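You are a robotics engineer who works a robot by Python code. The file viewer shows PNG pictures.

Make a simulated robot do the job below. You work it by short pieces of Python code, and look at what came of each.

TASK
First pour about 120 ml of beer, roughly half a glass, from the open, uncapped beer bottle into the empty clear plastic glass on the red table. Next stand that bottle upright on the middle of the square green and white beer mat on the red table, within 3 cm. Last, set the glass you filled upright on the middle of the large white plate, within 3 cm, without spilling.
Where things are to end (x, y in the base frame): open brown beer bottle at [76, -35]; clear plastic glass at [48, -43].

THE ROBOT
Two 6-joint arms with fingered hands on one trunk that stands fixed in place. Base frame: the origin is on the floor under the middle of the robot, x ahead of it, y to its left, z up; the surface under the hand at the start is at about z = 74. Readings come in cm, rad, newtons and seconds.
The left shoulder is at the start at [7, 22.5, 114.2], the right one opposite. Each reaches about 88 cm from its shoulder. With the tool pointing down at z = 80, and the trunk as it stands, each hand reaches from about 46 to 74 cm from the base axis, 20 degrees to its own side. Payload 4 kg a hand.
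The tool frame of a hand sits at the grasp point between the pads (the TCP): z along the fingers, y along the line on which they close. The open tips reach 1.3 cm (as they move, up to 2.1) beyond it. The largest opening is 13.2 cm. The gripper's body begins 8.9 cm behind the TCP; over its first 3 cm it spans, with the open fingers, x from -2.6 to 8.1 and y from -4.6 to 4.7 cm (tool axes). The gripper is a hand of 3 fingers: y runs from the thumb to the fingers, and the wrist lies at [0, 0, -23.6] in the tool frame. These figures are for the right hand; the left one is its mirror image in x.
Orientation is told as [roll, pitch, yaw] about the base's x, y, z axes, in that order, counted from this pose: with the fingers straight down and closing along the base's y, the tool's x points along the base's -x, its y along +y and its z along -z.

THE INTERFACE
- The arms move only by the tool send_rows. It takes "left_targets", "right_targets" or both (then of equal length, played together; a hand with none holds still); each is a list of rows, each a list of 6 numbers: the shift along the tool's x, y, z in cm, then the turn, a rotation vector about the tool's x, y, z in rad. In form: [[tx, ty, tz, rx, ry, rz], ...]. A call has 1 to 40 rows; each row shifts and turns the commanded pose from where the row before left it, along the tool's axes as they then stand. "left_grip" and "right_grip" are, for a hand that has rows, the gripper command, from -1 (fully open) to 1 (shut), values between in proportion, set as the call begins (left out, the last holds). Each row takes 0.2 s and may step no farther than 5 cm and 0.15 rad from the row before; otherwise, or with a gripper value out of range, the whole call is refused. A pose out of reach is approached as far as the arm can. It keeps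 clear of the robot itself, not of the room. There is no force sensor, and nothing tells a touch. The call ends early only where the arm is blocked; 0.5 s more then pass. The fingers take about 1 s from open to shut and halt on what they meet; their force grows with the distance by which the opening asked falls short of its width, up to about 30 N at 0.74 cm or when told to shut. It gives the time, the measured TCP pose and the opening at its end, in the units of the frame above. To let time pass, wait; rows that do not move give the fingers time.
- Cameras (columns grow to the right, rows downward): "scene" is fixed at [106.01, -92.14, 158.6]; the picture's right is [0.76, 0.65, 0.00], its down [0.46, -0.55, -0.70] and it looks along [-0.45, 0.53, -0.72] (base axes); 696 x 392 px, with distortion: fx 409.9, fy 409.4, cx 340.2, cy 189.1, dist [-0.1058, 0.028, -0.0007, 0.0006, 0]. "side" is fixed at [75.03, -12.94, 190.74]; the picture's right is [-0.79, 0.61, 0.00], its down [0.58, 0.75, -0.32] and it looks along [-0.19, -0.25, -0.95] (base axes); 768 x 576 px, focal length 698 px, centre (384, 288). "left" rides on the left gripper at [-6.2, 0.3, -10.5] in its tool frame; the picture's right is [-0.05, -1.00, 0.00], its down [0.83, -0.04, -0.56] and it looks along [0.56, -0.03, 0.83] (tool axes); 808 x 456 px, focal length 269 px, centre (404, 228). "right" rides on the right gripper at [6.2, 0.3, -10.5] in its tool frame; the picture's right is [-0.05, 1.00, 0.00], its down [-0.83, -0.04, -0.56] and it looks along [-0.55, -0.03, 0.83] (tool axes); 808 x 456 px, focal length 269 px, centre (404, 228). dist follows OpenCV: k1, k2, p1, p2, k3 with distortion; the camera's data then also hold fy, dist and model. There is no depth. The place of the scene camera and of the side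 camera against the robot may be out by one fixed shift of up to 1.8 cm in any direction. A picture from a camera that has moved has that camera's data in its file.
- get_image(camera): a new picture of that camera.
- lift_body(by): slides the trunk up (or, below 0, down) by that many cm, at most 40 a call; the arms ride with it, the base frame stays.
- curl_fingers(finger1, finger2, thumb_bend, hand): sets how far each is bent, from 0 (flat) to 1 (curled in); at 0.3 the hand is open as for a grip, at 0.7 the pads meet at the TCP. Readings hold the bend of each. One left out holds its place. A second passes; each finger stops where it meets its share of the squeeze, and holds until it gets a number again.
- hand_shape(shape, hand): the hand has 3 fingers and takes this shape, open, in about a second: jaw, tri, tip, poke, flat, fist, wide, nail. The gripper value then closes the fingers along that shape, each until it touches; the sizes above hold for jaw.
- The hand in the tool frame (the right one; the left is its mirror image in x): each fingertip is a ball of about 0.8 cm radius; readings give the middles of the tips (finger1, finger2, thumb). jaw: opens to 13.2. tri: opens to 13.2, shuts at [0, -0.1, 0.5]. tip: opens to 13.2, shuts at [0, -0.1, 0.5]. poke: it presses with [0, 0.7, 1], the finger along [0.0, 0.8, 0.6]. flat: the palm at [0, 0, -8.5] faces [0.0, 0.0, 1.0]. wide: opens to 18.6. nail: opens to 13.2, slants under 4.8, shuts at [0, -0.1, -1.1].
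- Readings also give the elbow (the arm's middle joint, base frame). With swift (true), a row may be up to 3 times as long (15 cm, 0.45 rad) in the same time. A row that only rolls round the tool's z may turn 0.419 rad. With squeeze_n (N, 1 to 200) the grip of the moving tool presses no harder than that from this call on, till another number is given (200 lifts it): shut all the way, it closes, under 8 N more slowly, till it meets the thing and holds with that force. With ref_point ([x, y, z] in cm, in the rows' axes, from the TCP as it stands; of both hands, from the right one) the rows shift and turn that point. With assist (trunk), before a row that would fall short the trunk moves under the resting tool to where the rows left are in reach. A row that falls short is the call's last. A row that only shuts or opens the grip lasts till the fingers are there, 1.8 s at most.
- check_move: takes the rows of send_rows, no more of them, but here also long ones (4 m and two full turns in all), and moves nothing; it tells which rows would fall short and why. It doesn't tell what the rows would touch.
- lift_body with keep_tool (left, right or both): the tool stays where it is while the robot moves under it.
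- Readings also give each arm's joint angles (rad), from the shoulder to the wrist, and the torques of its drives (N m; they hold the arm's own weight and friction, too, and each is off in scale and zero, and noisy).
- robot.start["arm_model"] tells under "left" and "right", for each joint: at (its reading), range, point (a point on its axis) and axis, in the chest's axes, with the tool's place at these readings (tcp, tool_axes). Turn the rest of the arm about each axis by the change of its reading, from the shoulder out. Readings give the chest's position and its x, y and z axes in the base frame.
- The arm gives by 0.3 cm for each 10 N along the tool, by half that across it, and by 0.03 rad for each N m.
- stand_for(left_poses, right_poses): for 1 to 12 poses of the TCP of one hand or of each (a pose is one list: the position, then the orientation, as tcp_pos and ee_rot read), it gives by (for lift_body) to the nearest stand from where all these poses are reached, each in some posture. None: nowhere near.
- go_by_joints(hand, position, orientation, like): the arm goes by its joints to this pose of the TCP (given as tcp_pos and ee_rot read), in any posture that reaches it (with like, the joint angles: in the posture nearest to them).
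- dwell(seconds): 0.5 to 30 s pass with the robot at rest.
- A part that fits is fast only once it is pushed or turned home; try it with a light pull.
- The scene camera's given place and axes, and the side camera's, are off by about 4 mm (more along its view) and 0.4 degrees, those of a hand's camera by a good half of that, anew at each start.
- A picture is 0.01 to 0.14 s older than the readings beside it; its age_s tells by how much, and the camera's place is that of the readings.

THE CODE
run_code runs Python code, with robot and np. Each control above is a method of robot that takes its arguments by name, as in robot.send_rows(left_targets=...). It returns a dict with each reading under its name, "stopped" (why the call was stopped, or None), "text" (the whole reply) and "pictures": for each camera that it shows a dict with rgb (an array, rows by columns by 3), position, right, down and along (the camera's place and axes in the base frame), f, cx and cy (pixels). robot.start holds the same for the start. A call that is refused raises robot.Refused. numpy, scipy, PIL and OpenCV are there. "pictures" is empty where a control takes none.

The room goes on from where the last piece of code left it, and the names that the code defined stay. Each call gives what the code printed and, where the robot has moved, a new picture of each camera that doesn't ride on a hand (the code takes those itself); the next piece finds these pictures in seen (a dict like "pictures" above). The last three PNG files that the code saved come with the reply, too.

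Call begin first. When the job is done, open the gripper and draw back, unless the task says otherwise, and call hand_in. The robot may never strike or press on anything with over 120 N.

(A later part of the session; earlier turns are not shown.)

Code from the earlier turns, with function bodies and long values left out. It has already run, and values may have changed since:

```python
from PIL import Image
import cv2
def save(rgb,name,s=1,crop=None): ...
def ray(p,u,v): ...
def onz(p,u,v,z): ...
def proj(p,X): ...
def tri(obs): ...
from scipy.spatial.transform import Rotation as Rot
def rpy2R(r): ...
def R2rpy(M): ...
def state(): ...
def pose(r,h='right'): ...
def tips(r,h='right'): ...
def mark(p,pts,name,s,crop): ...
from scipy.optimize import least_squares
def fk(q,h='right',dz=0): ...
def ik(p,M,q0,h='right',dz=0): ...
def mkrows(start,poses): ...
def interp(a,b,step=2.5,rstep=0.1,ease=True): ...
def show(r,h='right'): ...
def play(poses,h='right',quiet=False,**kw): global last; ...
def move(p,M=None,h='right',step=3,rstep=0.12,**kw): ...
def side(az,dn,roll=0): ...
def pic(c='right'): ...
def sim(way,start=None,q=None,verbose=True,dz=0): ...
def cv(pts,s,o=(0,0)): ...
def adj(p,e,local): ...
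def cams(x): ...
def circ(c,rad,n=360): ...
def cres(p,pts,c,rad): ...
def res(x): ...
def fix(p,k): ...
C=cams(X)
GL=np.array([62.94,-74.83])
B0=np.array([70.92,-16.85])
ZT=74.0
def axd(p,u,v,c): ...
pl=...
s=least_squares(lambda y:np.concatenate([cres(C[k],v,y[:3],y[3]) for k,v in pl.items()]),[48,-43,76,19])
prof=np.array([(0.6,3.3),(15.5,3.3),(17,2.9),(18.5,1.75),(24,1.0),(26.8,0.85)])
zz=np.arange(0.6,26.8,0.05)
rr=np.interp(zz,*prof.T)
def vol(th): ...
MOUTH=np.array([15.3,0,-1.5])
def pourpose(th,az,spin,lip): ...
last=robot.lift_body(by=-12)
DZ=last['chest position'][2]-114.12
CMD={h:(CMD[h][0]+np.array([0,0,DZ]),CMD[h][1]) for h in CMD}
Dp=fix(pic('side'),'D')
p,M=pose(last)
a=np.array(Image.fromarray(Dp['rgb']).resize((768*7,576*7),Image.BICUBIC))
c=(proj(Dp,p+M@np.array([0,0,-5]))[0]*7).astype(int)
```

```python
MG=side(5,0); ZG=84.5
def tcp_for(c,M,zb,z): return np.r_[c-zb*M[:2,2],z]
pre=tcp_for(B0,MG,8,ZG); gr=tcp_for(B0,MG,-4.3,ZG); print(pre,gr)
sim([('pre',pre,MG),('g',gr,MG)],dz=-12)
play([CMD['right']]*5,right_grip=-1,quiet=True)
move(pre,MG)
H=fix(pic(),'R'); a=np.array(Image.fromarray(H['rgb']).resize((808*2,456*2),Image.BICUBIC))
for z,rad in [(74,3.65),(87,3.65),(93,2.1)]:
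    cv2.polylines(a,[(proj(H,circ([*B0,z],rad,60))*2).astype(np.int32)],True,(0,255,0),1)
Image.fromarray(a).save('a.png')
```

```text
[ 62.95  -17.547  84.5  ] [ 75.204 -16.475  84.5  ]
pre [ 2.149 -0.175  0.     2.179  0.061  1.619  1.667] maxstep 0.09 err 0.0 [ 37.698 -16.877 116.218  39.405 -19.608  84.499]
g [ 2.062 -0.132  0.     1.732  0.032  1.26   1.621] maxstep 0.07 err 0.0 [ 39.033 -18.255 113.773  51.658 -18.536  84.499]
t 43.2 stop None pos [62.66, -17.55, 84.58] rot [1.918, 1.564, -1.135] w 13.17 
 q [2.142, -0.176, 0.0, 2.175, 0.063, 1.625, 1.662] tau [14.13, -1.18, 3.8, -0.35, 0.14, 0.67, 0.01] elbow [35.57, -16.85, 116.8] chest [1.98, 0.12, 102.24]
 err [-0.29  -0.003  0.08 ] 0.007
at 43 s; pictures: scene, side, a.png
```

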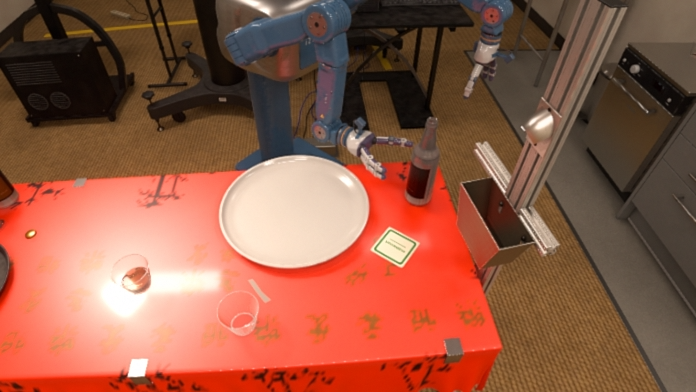

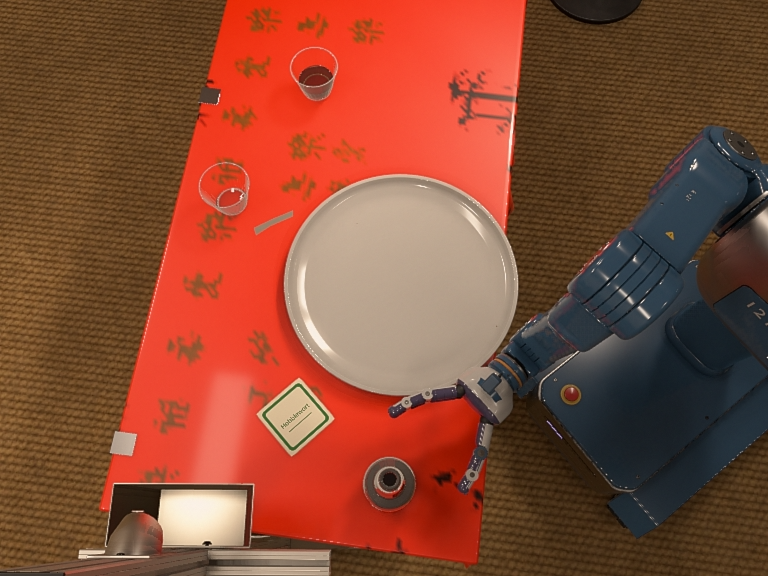

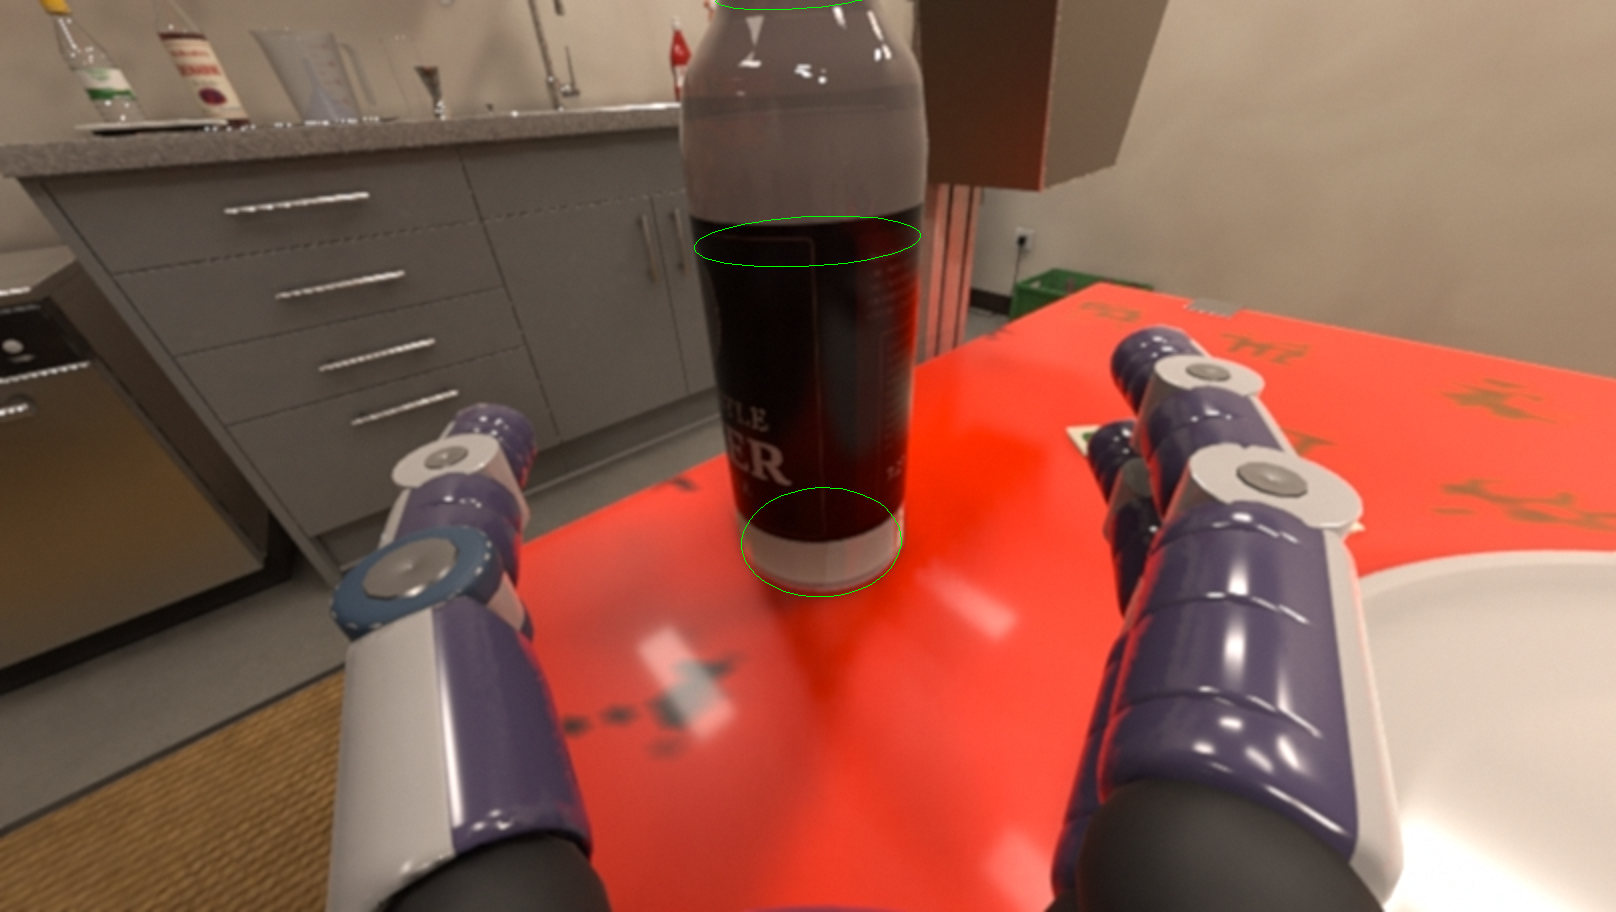

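```python
CMD['right']=(CMD['right'][0]+np.array([-0.25,0,0.05]),CMD['right'][1])
def torq(n=6):
    global last
    T=[]
    for i in range(n):
        last=robot.dwell(seconds=0.5); T.append(last['right_joint torques'])
    return np.mean(T,0),np.std(T,0)
move(tcp_for(B0,MG,-2,ZG),MG,step=2,quiet=True)
move(gr,MG,step=0.7)
T0=torq(); print(T0)
def crop_at(p,X,name,half=70,s=7):
    u,v=proj(p,X)[0].astype(int); save(p['rgb'],name,s,(u-half,v-half,u+half,v+half))
crop_at(fix(pic('side'),'D'),[*B0,85],'a.png',65)
save(pic()['rgb'],'b.png',1.3)
```

```text
t 46.6 stop None pos [75.46, -16.25, 84.36] rot [1.931, 1.566, -1.125] w 13.17 
 q [2.046, -0.138, 0.0, 1.705, 0.038, 1.255, 1.614] tau [16.2, -0.62, 3.9, -2.68, -0.12, 0.65, -0.06] elbow [36.91, -18.16, 114.33] chest [1.99, 0.12, 102.24]
 err [ 0.256  0.225 -0.14 ] 0.005
(array([16.385, -0.81 ,  3.648, -2.447,  0.013,  0.74 , -0.072]), array([0.328, 0.202, 0.068, 0.239, 0.026, 0.026, 0.036]))
at 50 s; pictures: scene, side, a.png, b.png
```

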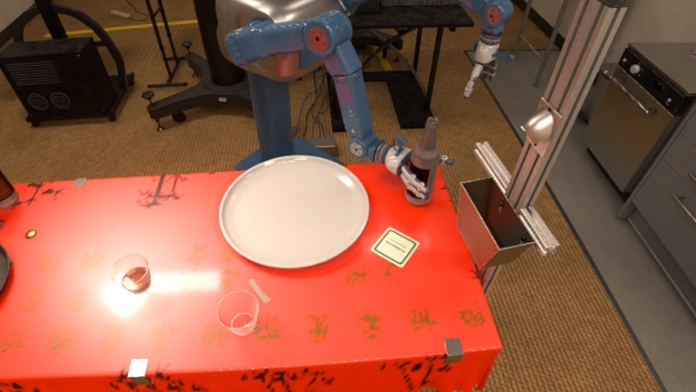

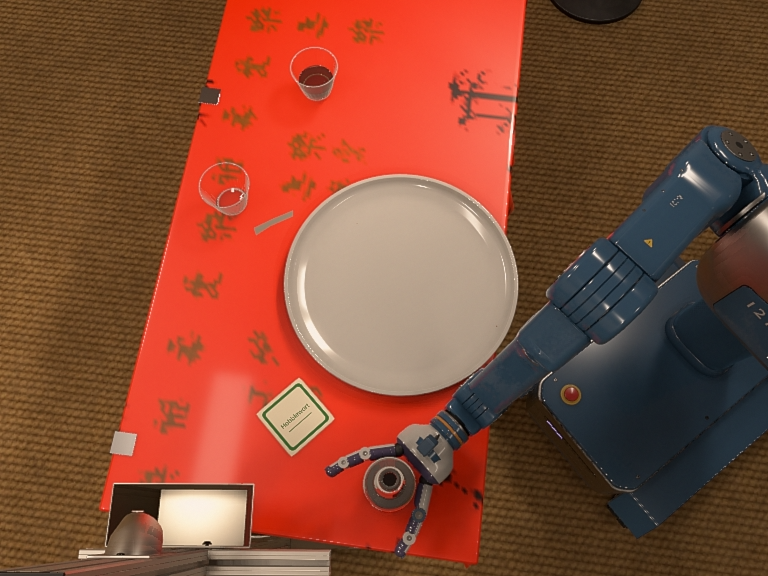

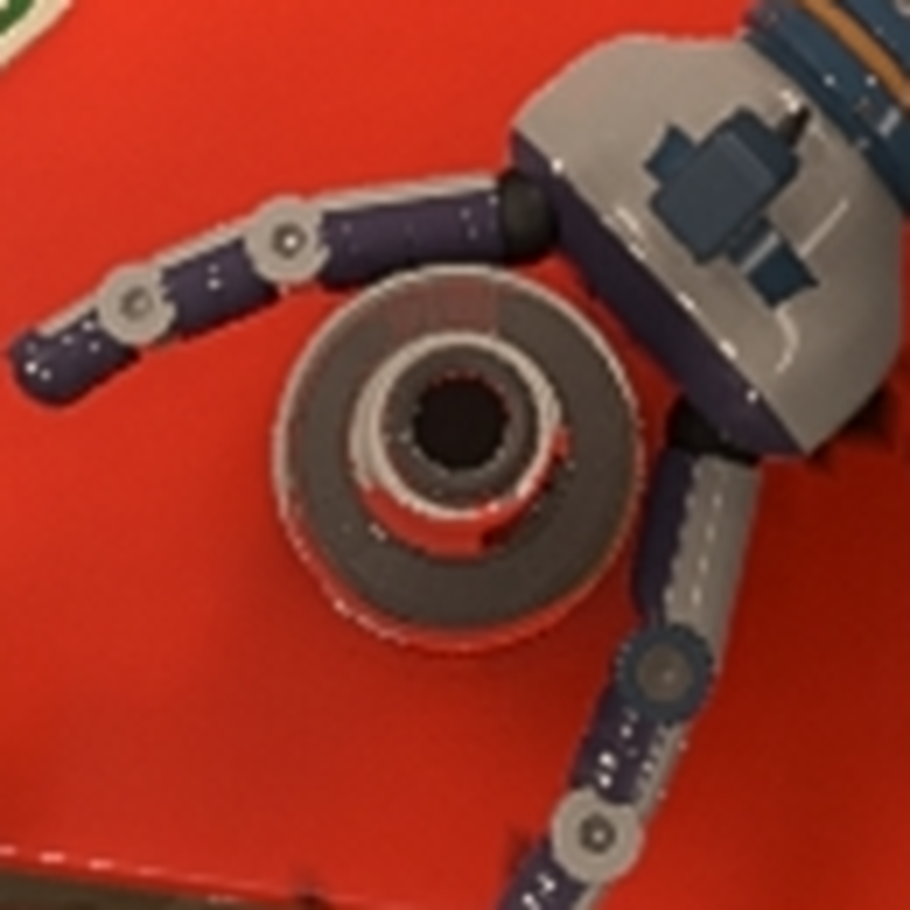

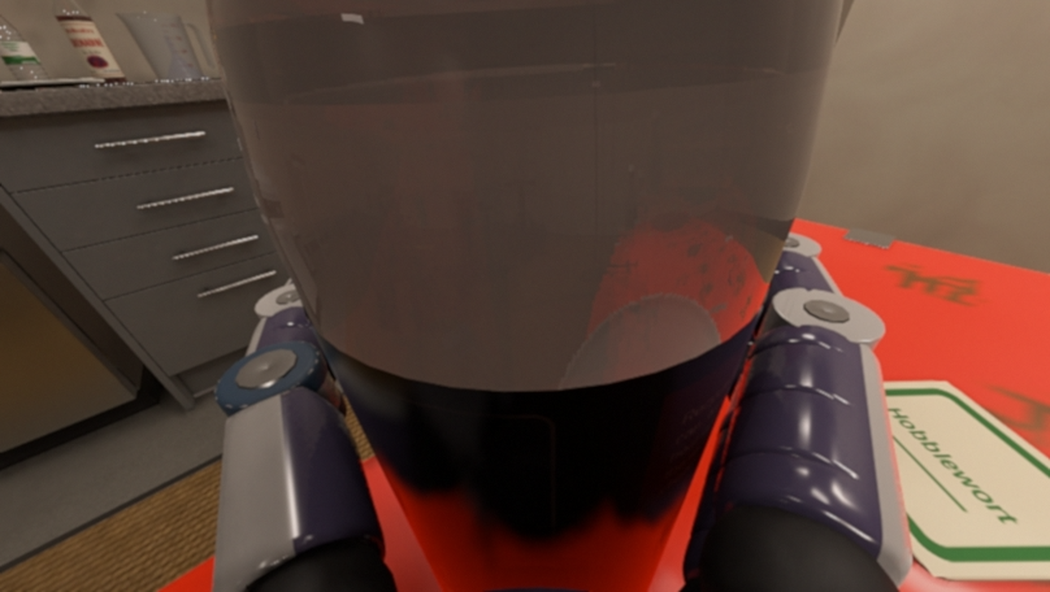

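```python
g2=tcp_for(B0,MG,-3.3,ZG)+np.array([-0.1,-0.15,0])
move(g2,MG,step=0.6)
play([CMD['right']]*5,right_grip=-0.3); print(last['right_fingertips'],last['right_bend'])
crop_at(fix(pic('side'),'D'),[*B0,85],'a.png',65)
play([CMD['right']]*8,right_grip=1,squeeze_n=6); print(last['right_fingertips'],last['right_bend'])
play([CMD['right']]*6,right_grip=1,squeeze_n=200); print(last['right_fingertips'],last['right_bend'])
crop_at(fix(pic('side'),'D'),[*B0,85],'b.png',65)
Hg=pic(); save(Hg['rgb'],'c.png',1.3)
```

```text
t 50.5 stop None pos [73.95, -16.53, 84.47] rot [1.9, 1.565, -1.155] w 13.17 
 q [2.061, -0.14, 0.0, 1.761, 0.04, 1.293, 1.618] tau [15.75, -0.97, 3.35, -2.68, 0.11, 0.7, -0.02] elbow [36.61, -17.86, 114.72] chest [1.99, 0.11, 102.24]
 err [-0.157  0.182 -0.03 ] 0.006
t 52.7 stop None pos [73.96, -16.52, 84.47] rot [1.926, 1.566, -1.129] w 8.33 
 q [2.061, -0.14, 0.0, 1.761, 0.04, 1.293, 1.618] tau [15.97, -0.92, 3.54, -2.25, -0.03, 0.72, 0.0] elbow [36.61, -17.86, 114.72] chest [1.99, 0.11, 102.24]
 err [-0.147  0.192 -0.03 ] 0.005
[[1.17, 4.99, 0.55], [-1.17, 4.91, 0.47], [0.02, -5.28, 0.38]] [0.44, 0.44, 0.45]
t 56.9 stop None pos [74.05, -16.45, 84.34] rot [1.989, 1.566, -1.067] w 4.25 
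 q [2.063, -0.138, 0.0, 1.761, 0.037, 1.292, 1.62] tau [15.88, -0.99, 3.37, -1.42, -0.27, 0.81, -0.1] elbow [36.84, -18.16, 114.69] chest [1.97, 0.03, 102.13]
 err [-0.057  0.262 -0.16 ] 0.005
[[1.25, 2.12, 0.46], [-1.19, 2.08, 0.42], [-0.04, -3.72, 0.35]] [0.62, 0.62, 0.52]
t 58.2 stop None pos [74.02, -16.46, 84.33] rot [2.01, 1.565, -1.043] w 3.2 
 q [2.063, -0.138, 0.0, 1.761, 0.035, 1.293, 1.62] tau [15.52, -0.8, 3.33, -2.53, -0.38, 0.96, -0.12] elbow [36.62, -18.09, 114.65] chest [1.96, 0.02, 102.13]
 err [-0.087  0.252 -0.17 ] 0.006
[[1.24, 1.02, 0.14], [-1.23, 1.01, 0.09], [-0.02, -2.7, 0.18]] [0.7, 0.71, 0.56]
at 58 s; pictures: scene, side, a.png, b.png, c.png
```

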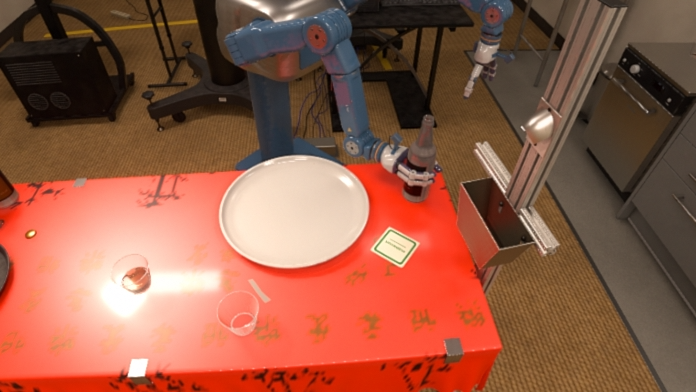

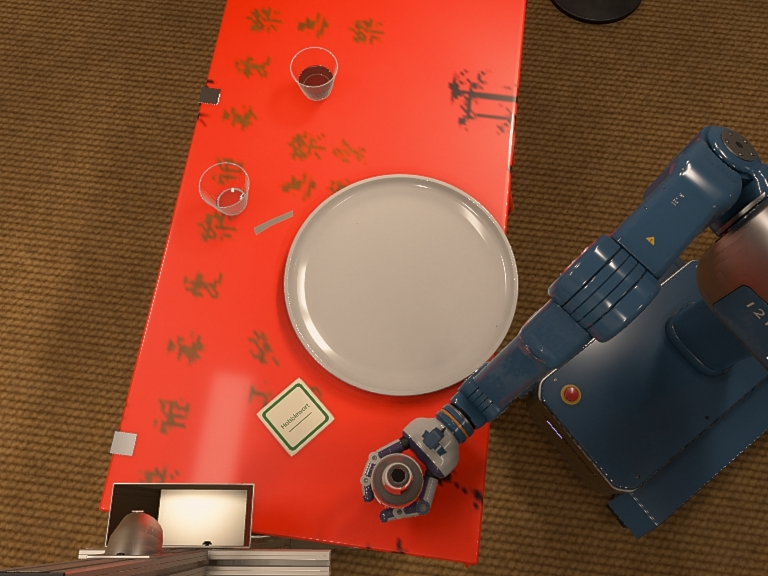

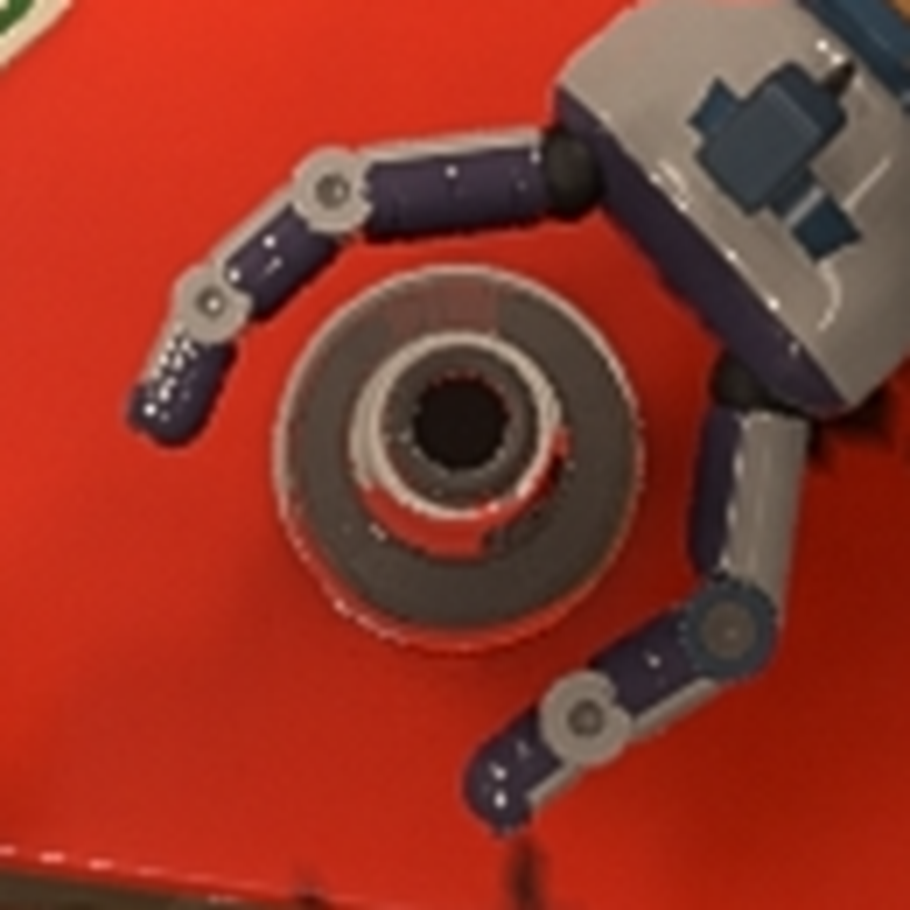

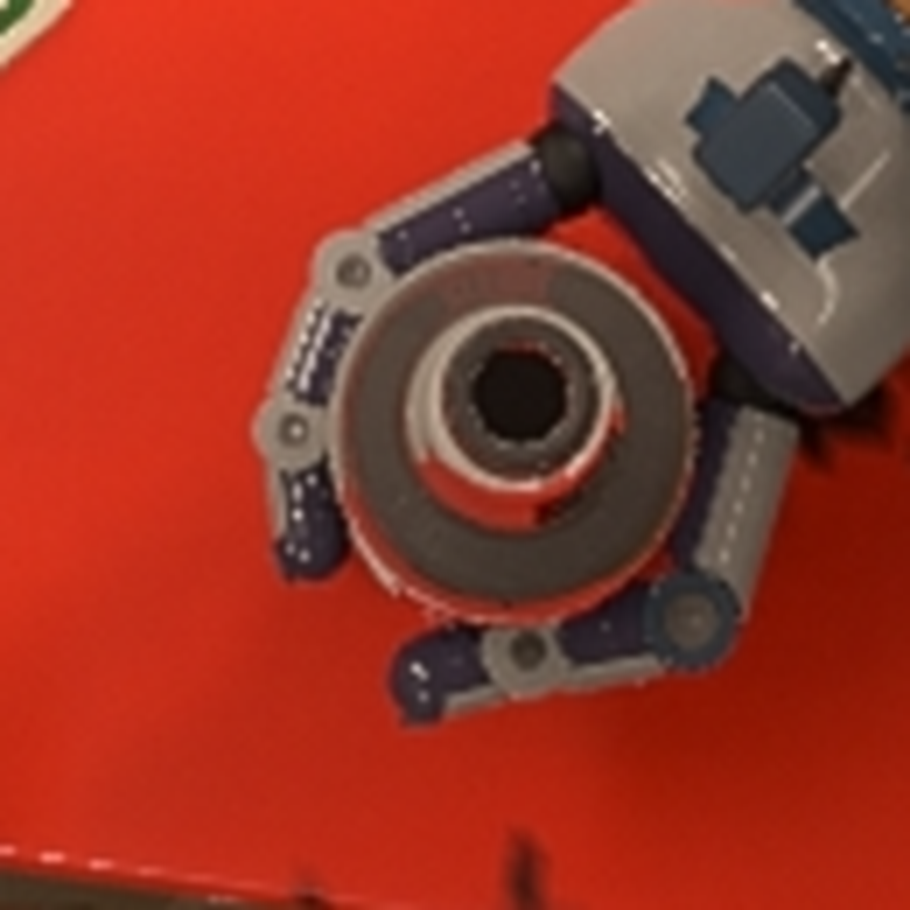

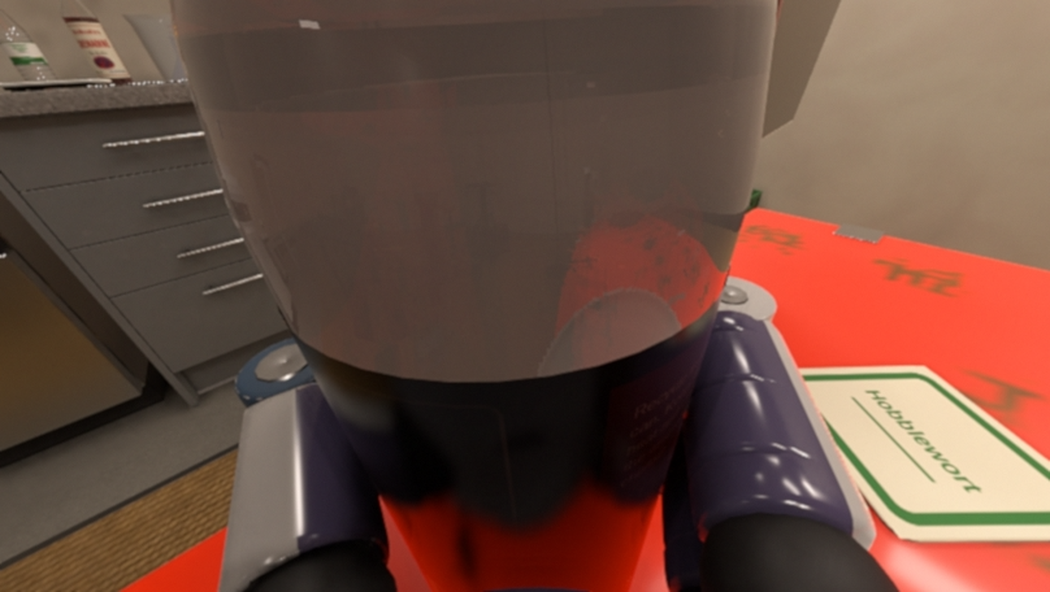

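```python
move(CMD['right'][0]+[0,0,4],MG,step=0.8)
T1=torq(8); print(T1, T1[0]-T0[0]); print(last['right_fingertips'])
Hl=pic(); save(np.vstack([Hg['rgb'],Hl['rgb']]),'c.png',1.1)
Dp=fix(pic('side'),'D'); Sp=fix(pic('scene'),'S')
print(proj(Dp,[*B0,100])[0].astype(int),proj(Sp,[*B0,92])[0].astype(int))
crop_at(Dp,[*B0,100],'a.png',50,8); crop_at(Sp,[*B0,92],'b.png',60,8)
```

```text
t 61.0 stop None pos [74.08, -16.52, 88.34] rot [-2.198, 1.566, 1.031] w 2.99 
 q [2.18, -0.145, 0.0, 1.826, 0.037, 1.243, 1.642] tau [21.81, -0.73, 3.81, -6.1, 0.25, 2.54, -0.06] elbow [35.23, -17.94, 117.99] chest [2.1, 0.04, 102.38]
 err [-0.027  0.192 -0.16 ] 0.005
(array([21.715, -0.285,  3.561, -6.024,  0.165,  2.618, -0.024]), array([0.195, 0.098, 0.253, 0.283, 0.042, 0.016, 0.019])) [ 5.33   0.525 -0.087 -3.577  0.152  1.877  0.048]
[[1.18, 0.83, 0.18], [-1.22, 0.82, 0.09], [0.0, -2.51, 0.03]]
[390 478] [426 148]
at 65 s; pictures: scene, side, c.png, a.png, b.png
```

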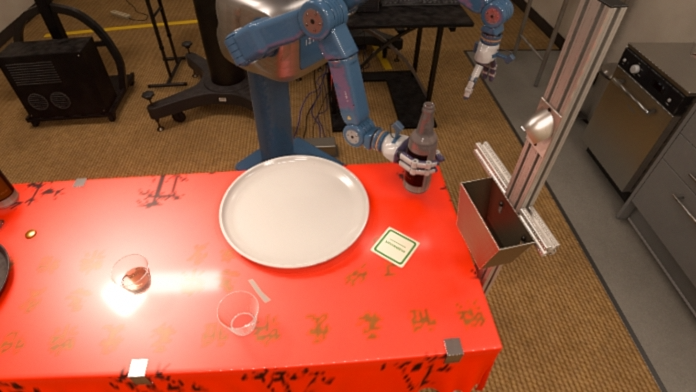

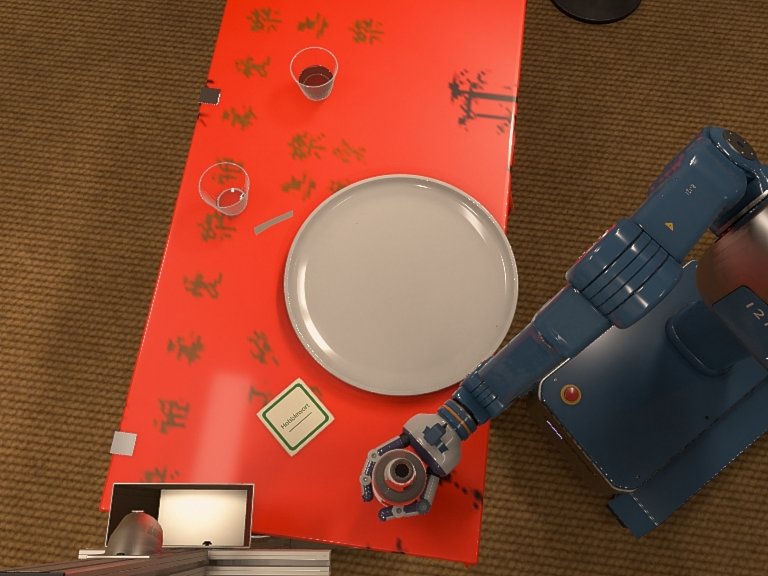

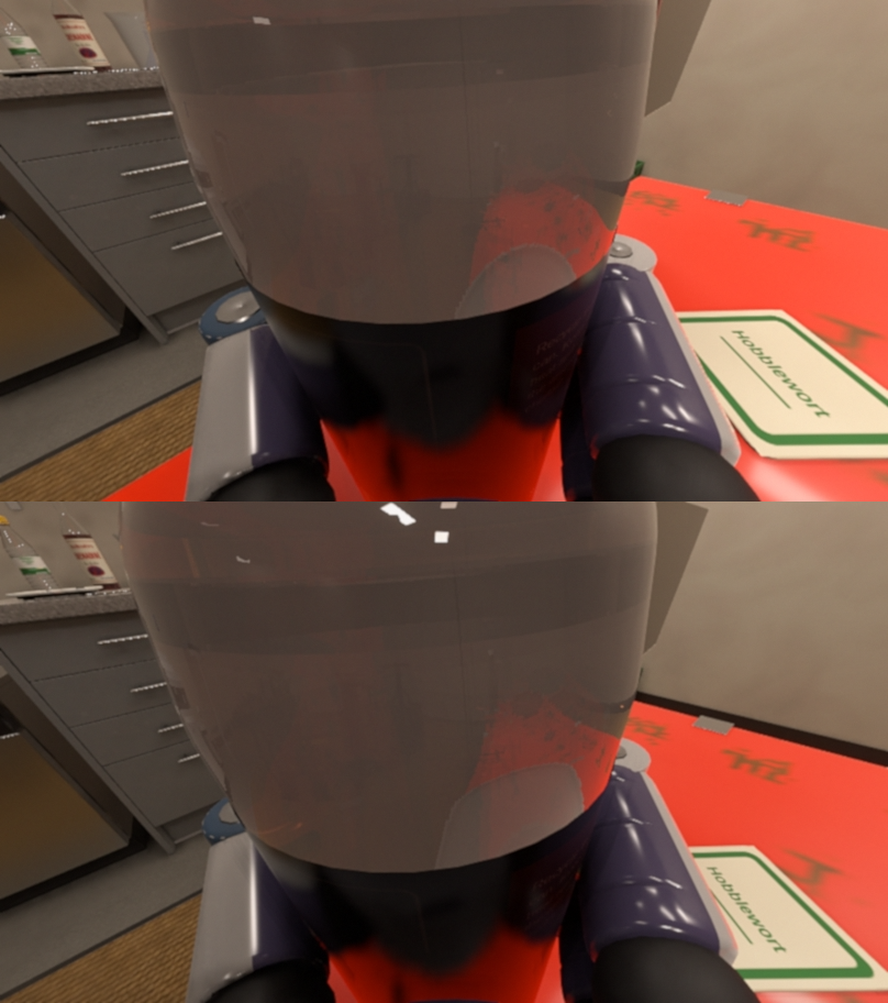

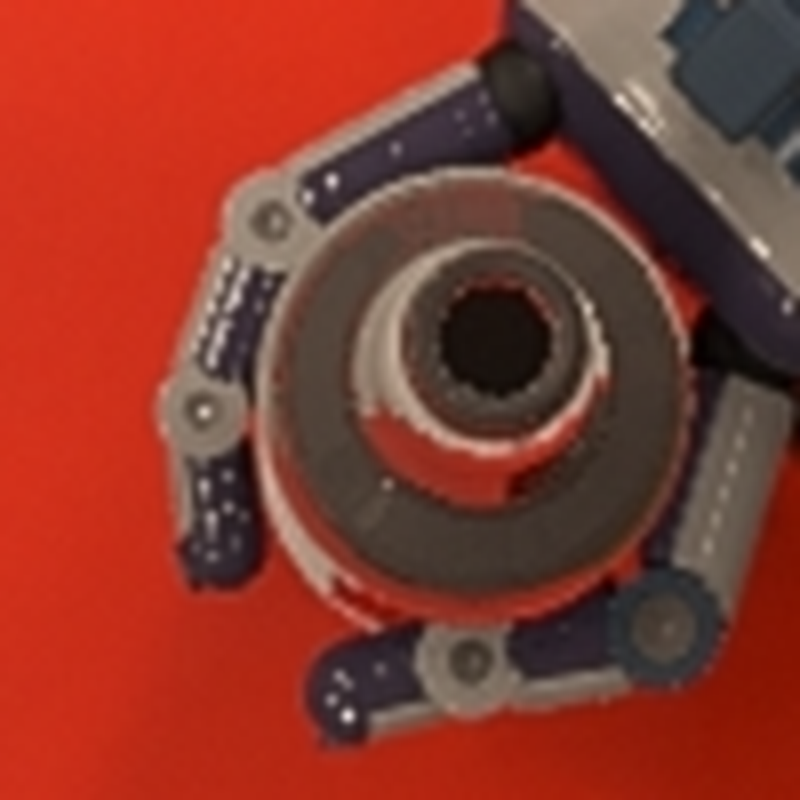

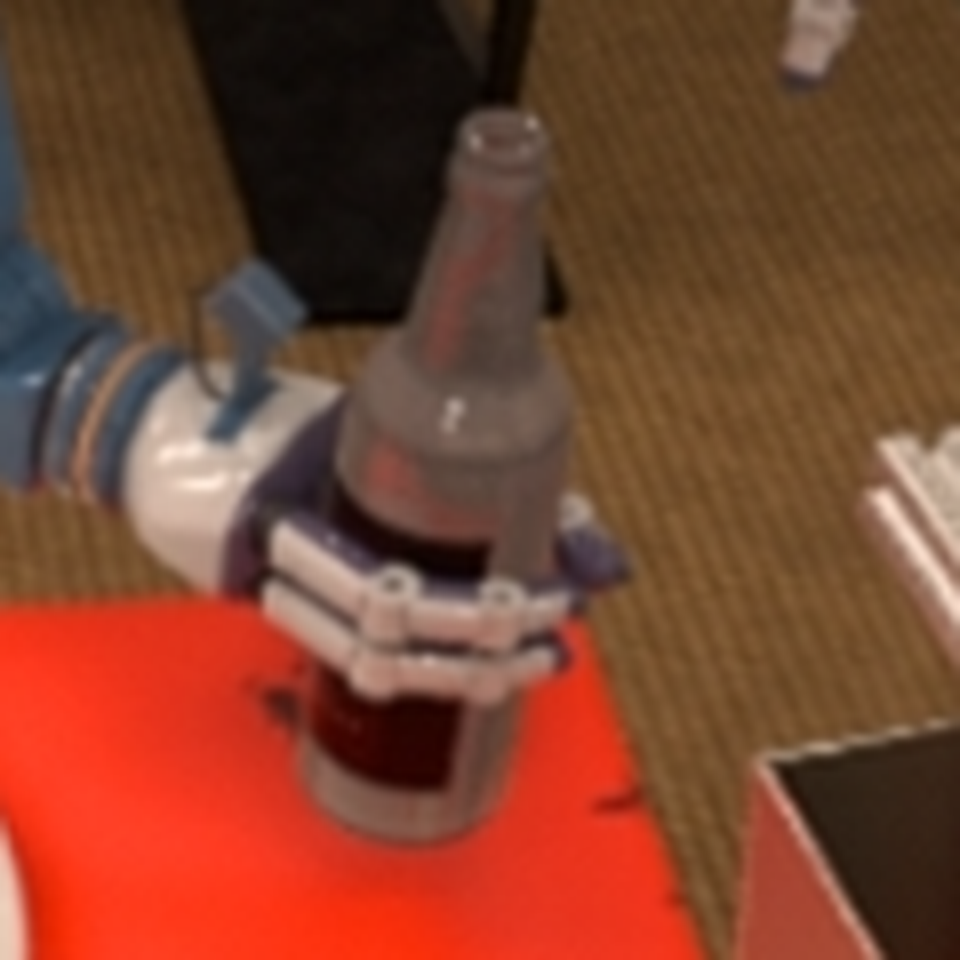

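```python
m,e=tri([(Dp,340+495/8,428+340/8),(Sp,366+503/8,88+140/8)]); p,M=pose(last); print(m,e,M.T@(m-p))
def label_edge(H):
    g=H['rgb'].astype(float).mean(2); out=[]
    for u in [300,340,380,420,460]:
        col=cv2.GaussianBlur(g[:,u-3:u+4].mean(1)[:,None],(1,5),1).ravel(); d=np.diff(col); i=200+np.argmin(d[200:420]); out.append(int(i))
    return out
print(label_edge(Hg),label_edge(Hl))
last=robot.dwell(seconds=6); print(label_edge(pic()),last['right_fingertips'])
move(CMD['right'][0]+[0,0,4],MG,step=1.2); print(label_edge(pic()),last['right_fingertips'])
```

```text
[ 69.289 -16.594 104.237] [0.11, 0.11] [15.921 -0.36  -4.783]
[288, 293, 293, 289, 281] [332, 336, 336, 330, 320]
[332, 337, 337, 331, 321] [[1.18, 0.83, 0.18], [-1.21, 0.89, 0.16], [0.0, -2.51, 0.03]]
t 72.4 stop None pos [74.24, -16.52, 92.24] rot [-2.075, 1.567, 1.152] w 2.99 
 q [2.29, -0.152, 0.0, 1.869, 0.031, 1.176, 1.658] tau [21.26, -0.42, 3.8, -6.07, 0.21, 2.64, 0.01] elbow [32.89, -17.47, 121.01] chest [2.12, 0.04, 102.38]
 err [ 0.133  0.192 -0.26 ] 0.004
[333, 337, 337, 331, 321] [[1.18, 0.83, 0.18], [-1.21, 0.89, 0.16], [0.0, -2.51, 0.03]]
at 72 s; pictures: scene, side
```

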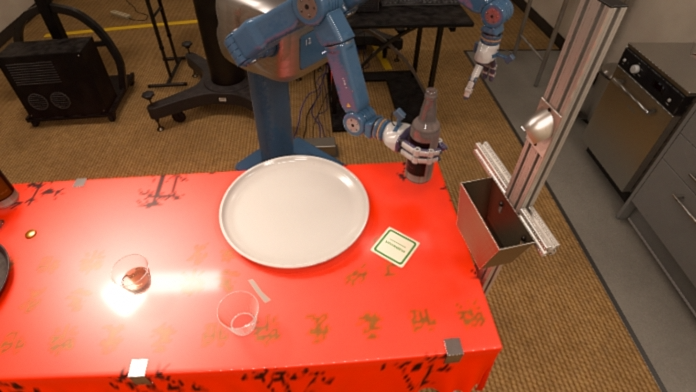

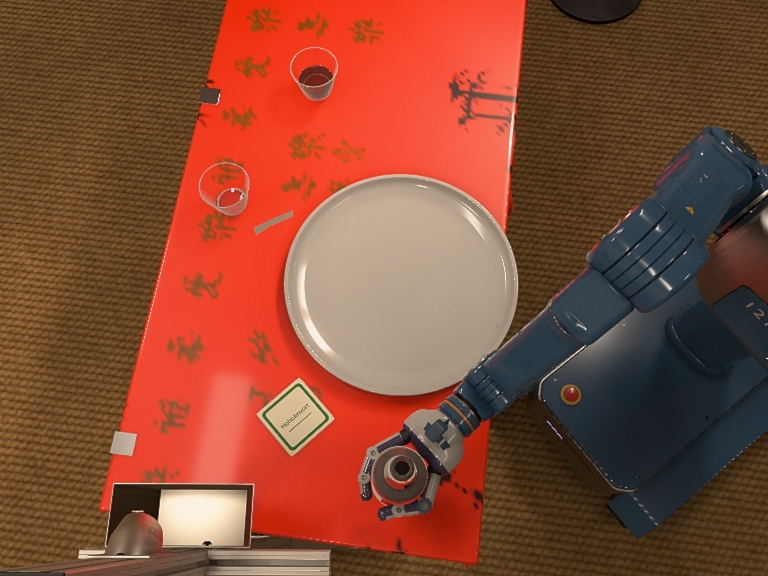

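```python
MOUTH=np.array([15.95,-0.36,-4.8]); AZ=-30; SPIN=12
U=np.array([np.sin(np.radians(AZ)),-np.cos(np.radians(AZ))])
def pp(th,back=0,up=0):
    t=np.radians(th)
    s=-1.5-max(0,16*(np.sin(np.radians(48))-np.sin(t)))-back
    z=max(83.6,75.7+26.8*np.cos(t)+2.65*np.sin(t))+up+3*max(0,1-th/45)
    return pourpose(th,AZ,SPIN,[*(GL+s*U),z])
q=sim([('via',[72,-40,92],side(-15,0)),('pre',pp(0)[0]+[0,0,2],pp(0)[1])],dz=-12)
for th in [0,15,30,45,55,65,70,75,80,85,92]:
    p,M=pp(th); q,e=ik(p,M,q,dz=-12)
    bc=p+M@np.array([-10.85,-0.5,-4.4]); hb=p+M@np.array([0,4.7,-11]); fi=p+M@np.array([-1.2,5.6,-4])
    print(th,'tcp',p.round(1),'mouth',(p+M@MOUTH).round(1),'low',round(bc[2]-3.65*np.sin(np.radians(th)),1),'hand',hb.round(1),'finger',round(fi[2],1),q.round(2),round(e,2))
move([72,-40,92],side(-15,0),step=2.5,quiet=True)
move(pp(0)[0]+[0,0,2],pp(0)[1],step=2.5)
move(*pp(0),step=0.8)
W0=torq(16); print(W0, label_edge(pic()))
save(pic()['rgb'],'a.png',1.5)
```

```text
via [ 2.326  0.461  0.     1.875 -0.093  1.166  1.303] maxstep 0.05 err 0.0 [ 32.603 -36.842 119.078  49.169 -33.884  91.999]
pre [2.114 0.664 0.    1.265 0.17  0.886 1.145] maxstep 0.07 err 0.0 [ 32.686 -42.377 112.022  55.896 -50.033  91.549]
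0 tcp [ 73.5 -65.8  89.6] mouth [ 70.1 -62.4 105.5] low 78.7 hand [ 62.1 -62.   89.6] finger 88.4 [2.06 0.65 0.   1.24 0.17 0.9  1.19] 0.0
15 tcp [ 73.5 -65.8  88.8] mouth [ 68.  -66.  104.5] low 77.7 hand [ 62.2 -61.9  88.2] finger 86.4 [2.07 0.66 0.   1.25 0.18 0.84 1.42] 0.0
30 tcp [ 73.5 -65.8  87.2] mouth [ 66.1 -69.4 101.7] low 76.7 hand [ 62.3 -61.7  86.1] finger 83.9 [2.06 0.67 0.   1.24 0.17 0.79 1.69] 0.0
45 tcp [ 73.5 -65.8  85. ] mouth [ 64.3 -72.4  97.2] low 75.7 hand [ 62.5 -61.3  83.4] finger 80.9 [2.03 0.68 0.   1.22 0.12 0.74 1.99] 0.0
55 tcp [ 74.1 -64.7  83.8] mouth [ 64.  -73.   94.1] low 75.7 hand [ 63.3 -60.   81.9] finger 79.3 [2.01 0.66 0.   1.21 0.11 0.72 2.19] 0.0
65 tcp [ 74.8 -63.5  82.4] mouth [ 63.9 -73.2  90.3] low 75.7 hand [ 64.2 -58.4  80.3] finger 77.7 [1.97 0.63 0.   1.2  0.09 0.7  2.41] 0.0
70 tcp [ 75.1 -63.   81.6] mouth [ 63.9 -73.2  88.3] low 75.8 hand [ 64.6 -57.8  79.4] finger 76.8 [1.95 0.62 0.   1.19 0.07 0.7  2.53] 0.0
75 tcp [ 75.3 -62.6  80.7] mouth [ 63.8 -73.3  86.2] low 75.8 hand [ 64.9 -57.2  78.5] finger 75.9 [1.93 0.62 0.   1.17 0.04 0.69 2.65] 0.0
80 tcp [ 75.5 -62.3  80.5] mouth [ 63.8 -73.4  84.6] low 76.4 hand [ 65.1 -56.8  78.2] finger 75.7 [1.93 0.62 0.   1.17 0.02 0.68 2.76] 0.0
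85 tcp [ 75.6 -62.1  81.9] mouth [ 63.7 -73.5  84.6] low 78.7 hand [ 65.4 -56.4  79.6] finger 77.1 [ 1.97  0.63  0.    1.2  -0.01  0.67  2.83] 0.0
92 tcp [ 75.7 -62.   83.8] mouth [ 63.7 -73.6  84.6] low 81.9 hand [ 65.5 -56.1  81.5] finger 79.2 [ 2.03  0.66  0.    1.23 -0.06  0.64  2.94] 0.0
t 80.1 stop None pos [73.49, -65.84, 91.4] rot [1.722, 1.566, -2.148] w 2.99 
 q [2.11, 0.661, 0.0, 1.264, 0.168, 0.892, 1.145] tau [21.4, -8.56, 3.76, -8.58, -0.79, 2.38, -0.04] elbow [30.43, -42.11, 112.95] chest [2.09, -0.07, 102.33]
 err [ 0.029  0.007 -0.15 ] 0.007
t 81.8 stop None pos [73.42, -65.71, 89.45] rot [-1.284, 1.566, 1.125] w 2.99 
 q [2.054, 0.648, 0.0, 1.243, 0.169, 0.909, 1.192] tau [21.9, -8.24, 4.07, -8.08, -0.7, 2.36, -0.06] elbow [31.33, -42.01, 111.73] chest [2.09, -0.07, 102.33]
 err [-0.041  0.137 -0.1  ] 0.005
(array([21.438, -8.064,  3.533, -8.265, -0.83 ,  2.393, -0.032]), array([0.192, 0.202, 0.198, 0.161, 0.03 , 0.03 , 0.027])) [336, 340, 340, 334, 324]
at 90 s; pictures: scene, side, a.png
```

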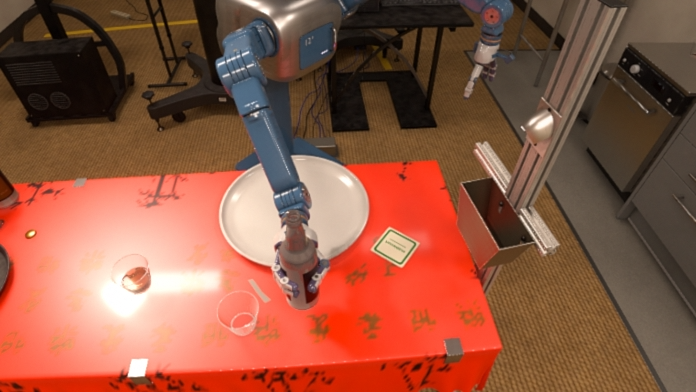

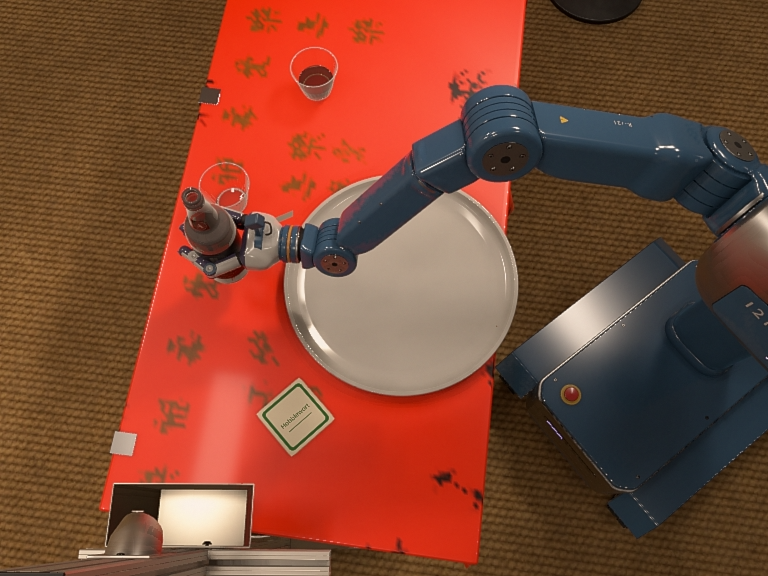

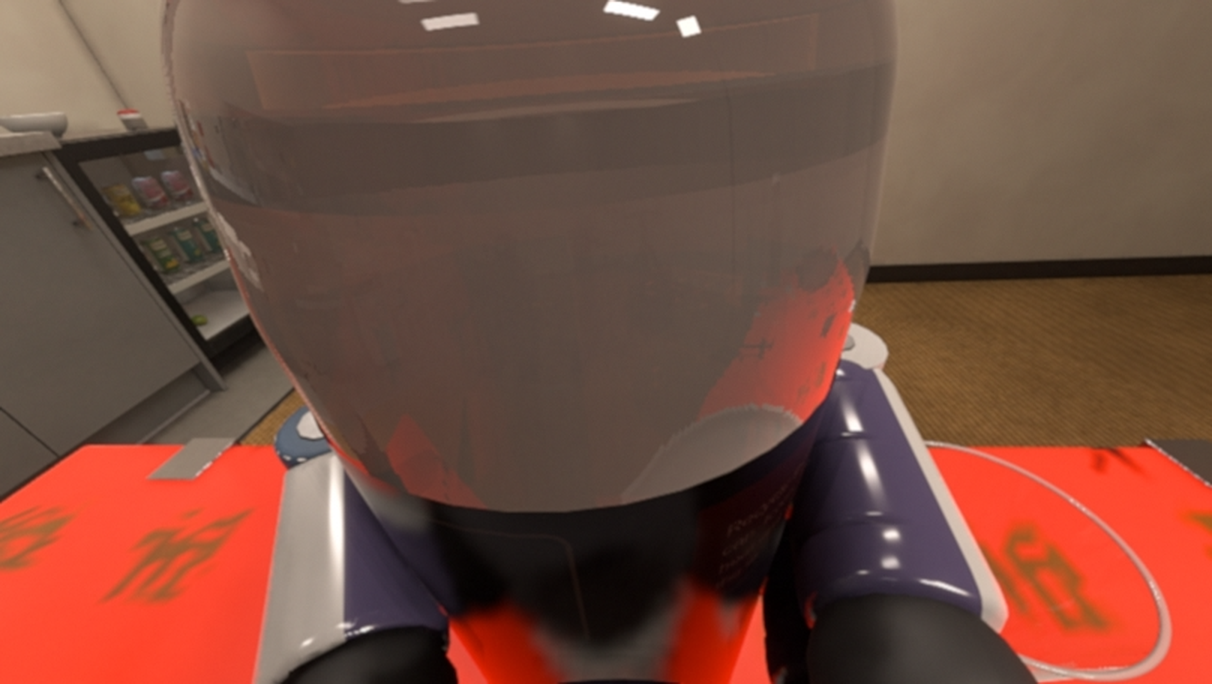

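```python
Sempty=np.mean([pic('scene')['rgb'].astype(float) for i in range(6)],0)
TH=0; UP=0.5
def tilt(th,rate=3,hold=0,quiet=True):
    global TH
    n=max(1,int(np.ceil(abs(th-TH)/rate))); ths=list(np.linspace(TH,th,n+1)[1:])+[th]*hold
    r=play([pp(t,up=UP) for t in ths],quiet=quiet); TH=th; return r
def ang(r=None):
    p,M=pose(r or last); return np.degrees(np.arccos(M[2,0]))
tilt(50,2.5,2,quiet=False); print(ang(),last['right_fingertips'],label_edge(pic()))
Dp=fix(pic('side'),'D'); Sp=fix(pic('scene'),'S')
p,M=pose(last); m=p+M@MOUTH; print(m)
def over(p,pts,name,crop,s,polys=()):
    im=Image.fromarray(np.asarray(p['rgb']).astype(np.uint8)).crop(crop); a=np.array(im.resize((im.width*s,im.height*s),Image.BICUBIC))
    for uv in (proj(p,pts) if len(pts) else []): cv2.drawMarker(a,(int((uv[0]-crop[0])*s),int((uv[1]-crop[1])*s)),(0,255,0),cv2.MARKER_CROSS,12,1)
    for P_ in polys: cv2.polylines(a,[np.round((proj(p,P_)-crop[:2])*s).astype(np.int32)],True,(0,255,255),1)
    if name: Image.fromarray(a).save(name)
    return a
over(Sp,[m,[*GL,80.8]],'a.png',(200,230,350,350),7); over(Dp,[m,[*GL,80.8]],'b.png',(160,130,320,300),6);
```

```text
t 94.4 stop None pos [73.7, -65.19, 84.88] rot [-1.36, 0.697, 1.042] w 2.96 
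 q [2.032, 0.665, 0.0, 1.225, 0.133, 0.733, 2.077] tau [22.02, -7.89, 3.43, -8.32, -0.62, 2.36, -0.02] elbow [31.28, -42.11, 110.75] chest [2.11, -0.08, 102.33]
 err [ 0.012  0.265 -0.056] 0.006
50.06484167938163 [[1.2, 0.79, 0.08], [-1.22, 0.85, 0.21], [0.0, -2.51, 0.03]] [336, 341, 341, 335, 325]
[ 63.982 -72.668  96.159]
at 94 s; pictures: scene, side, a.png, b.png
```

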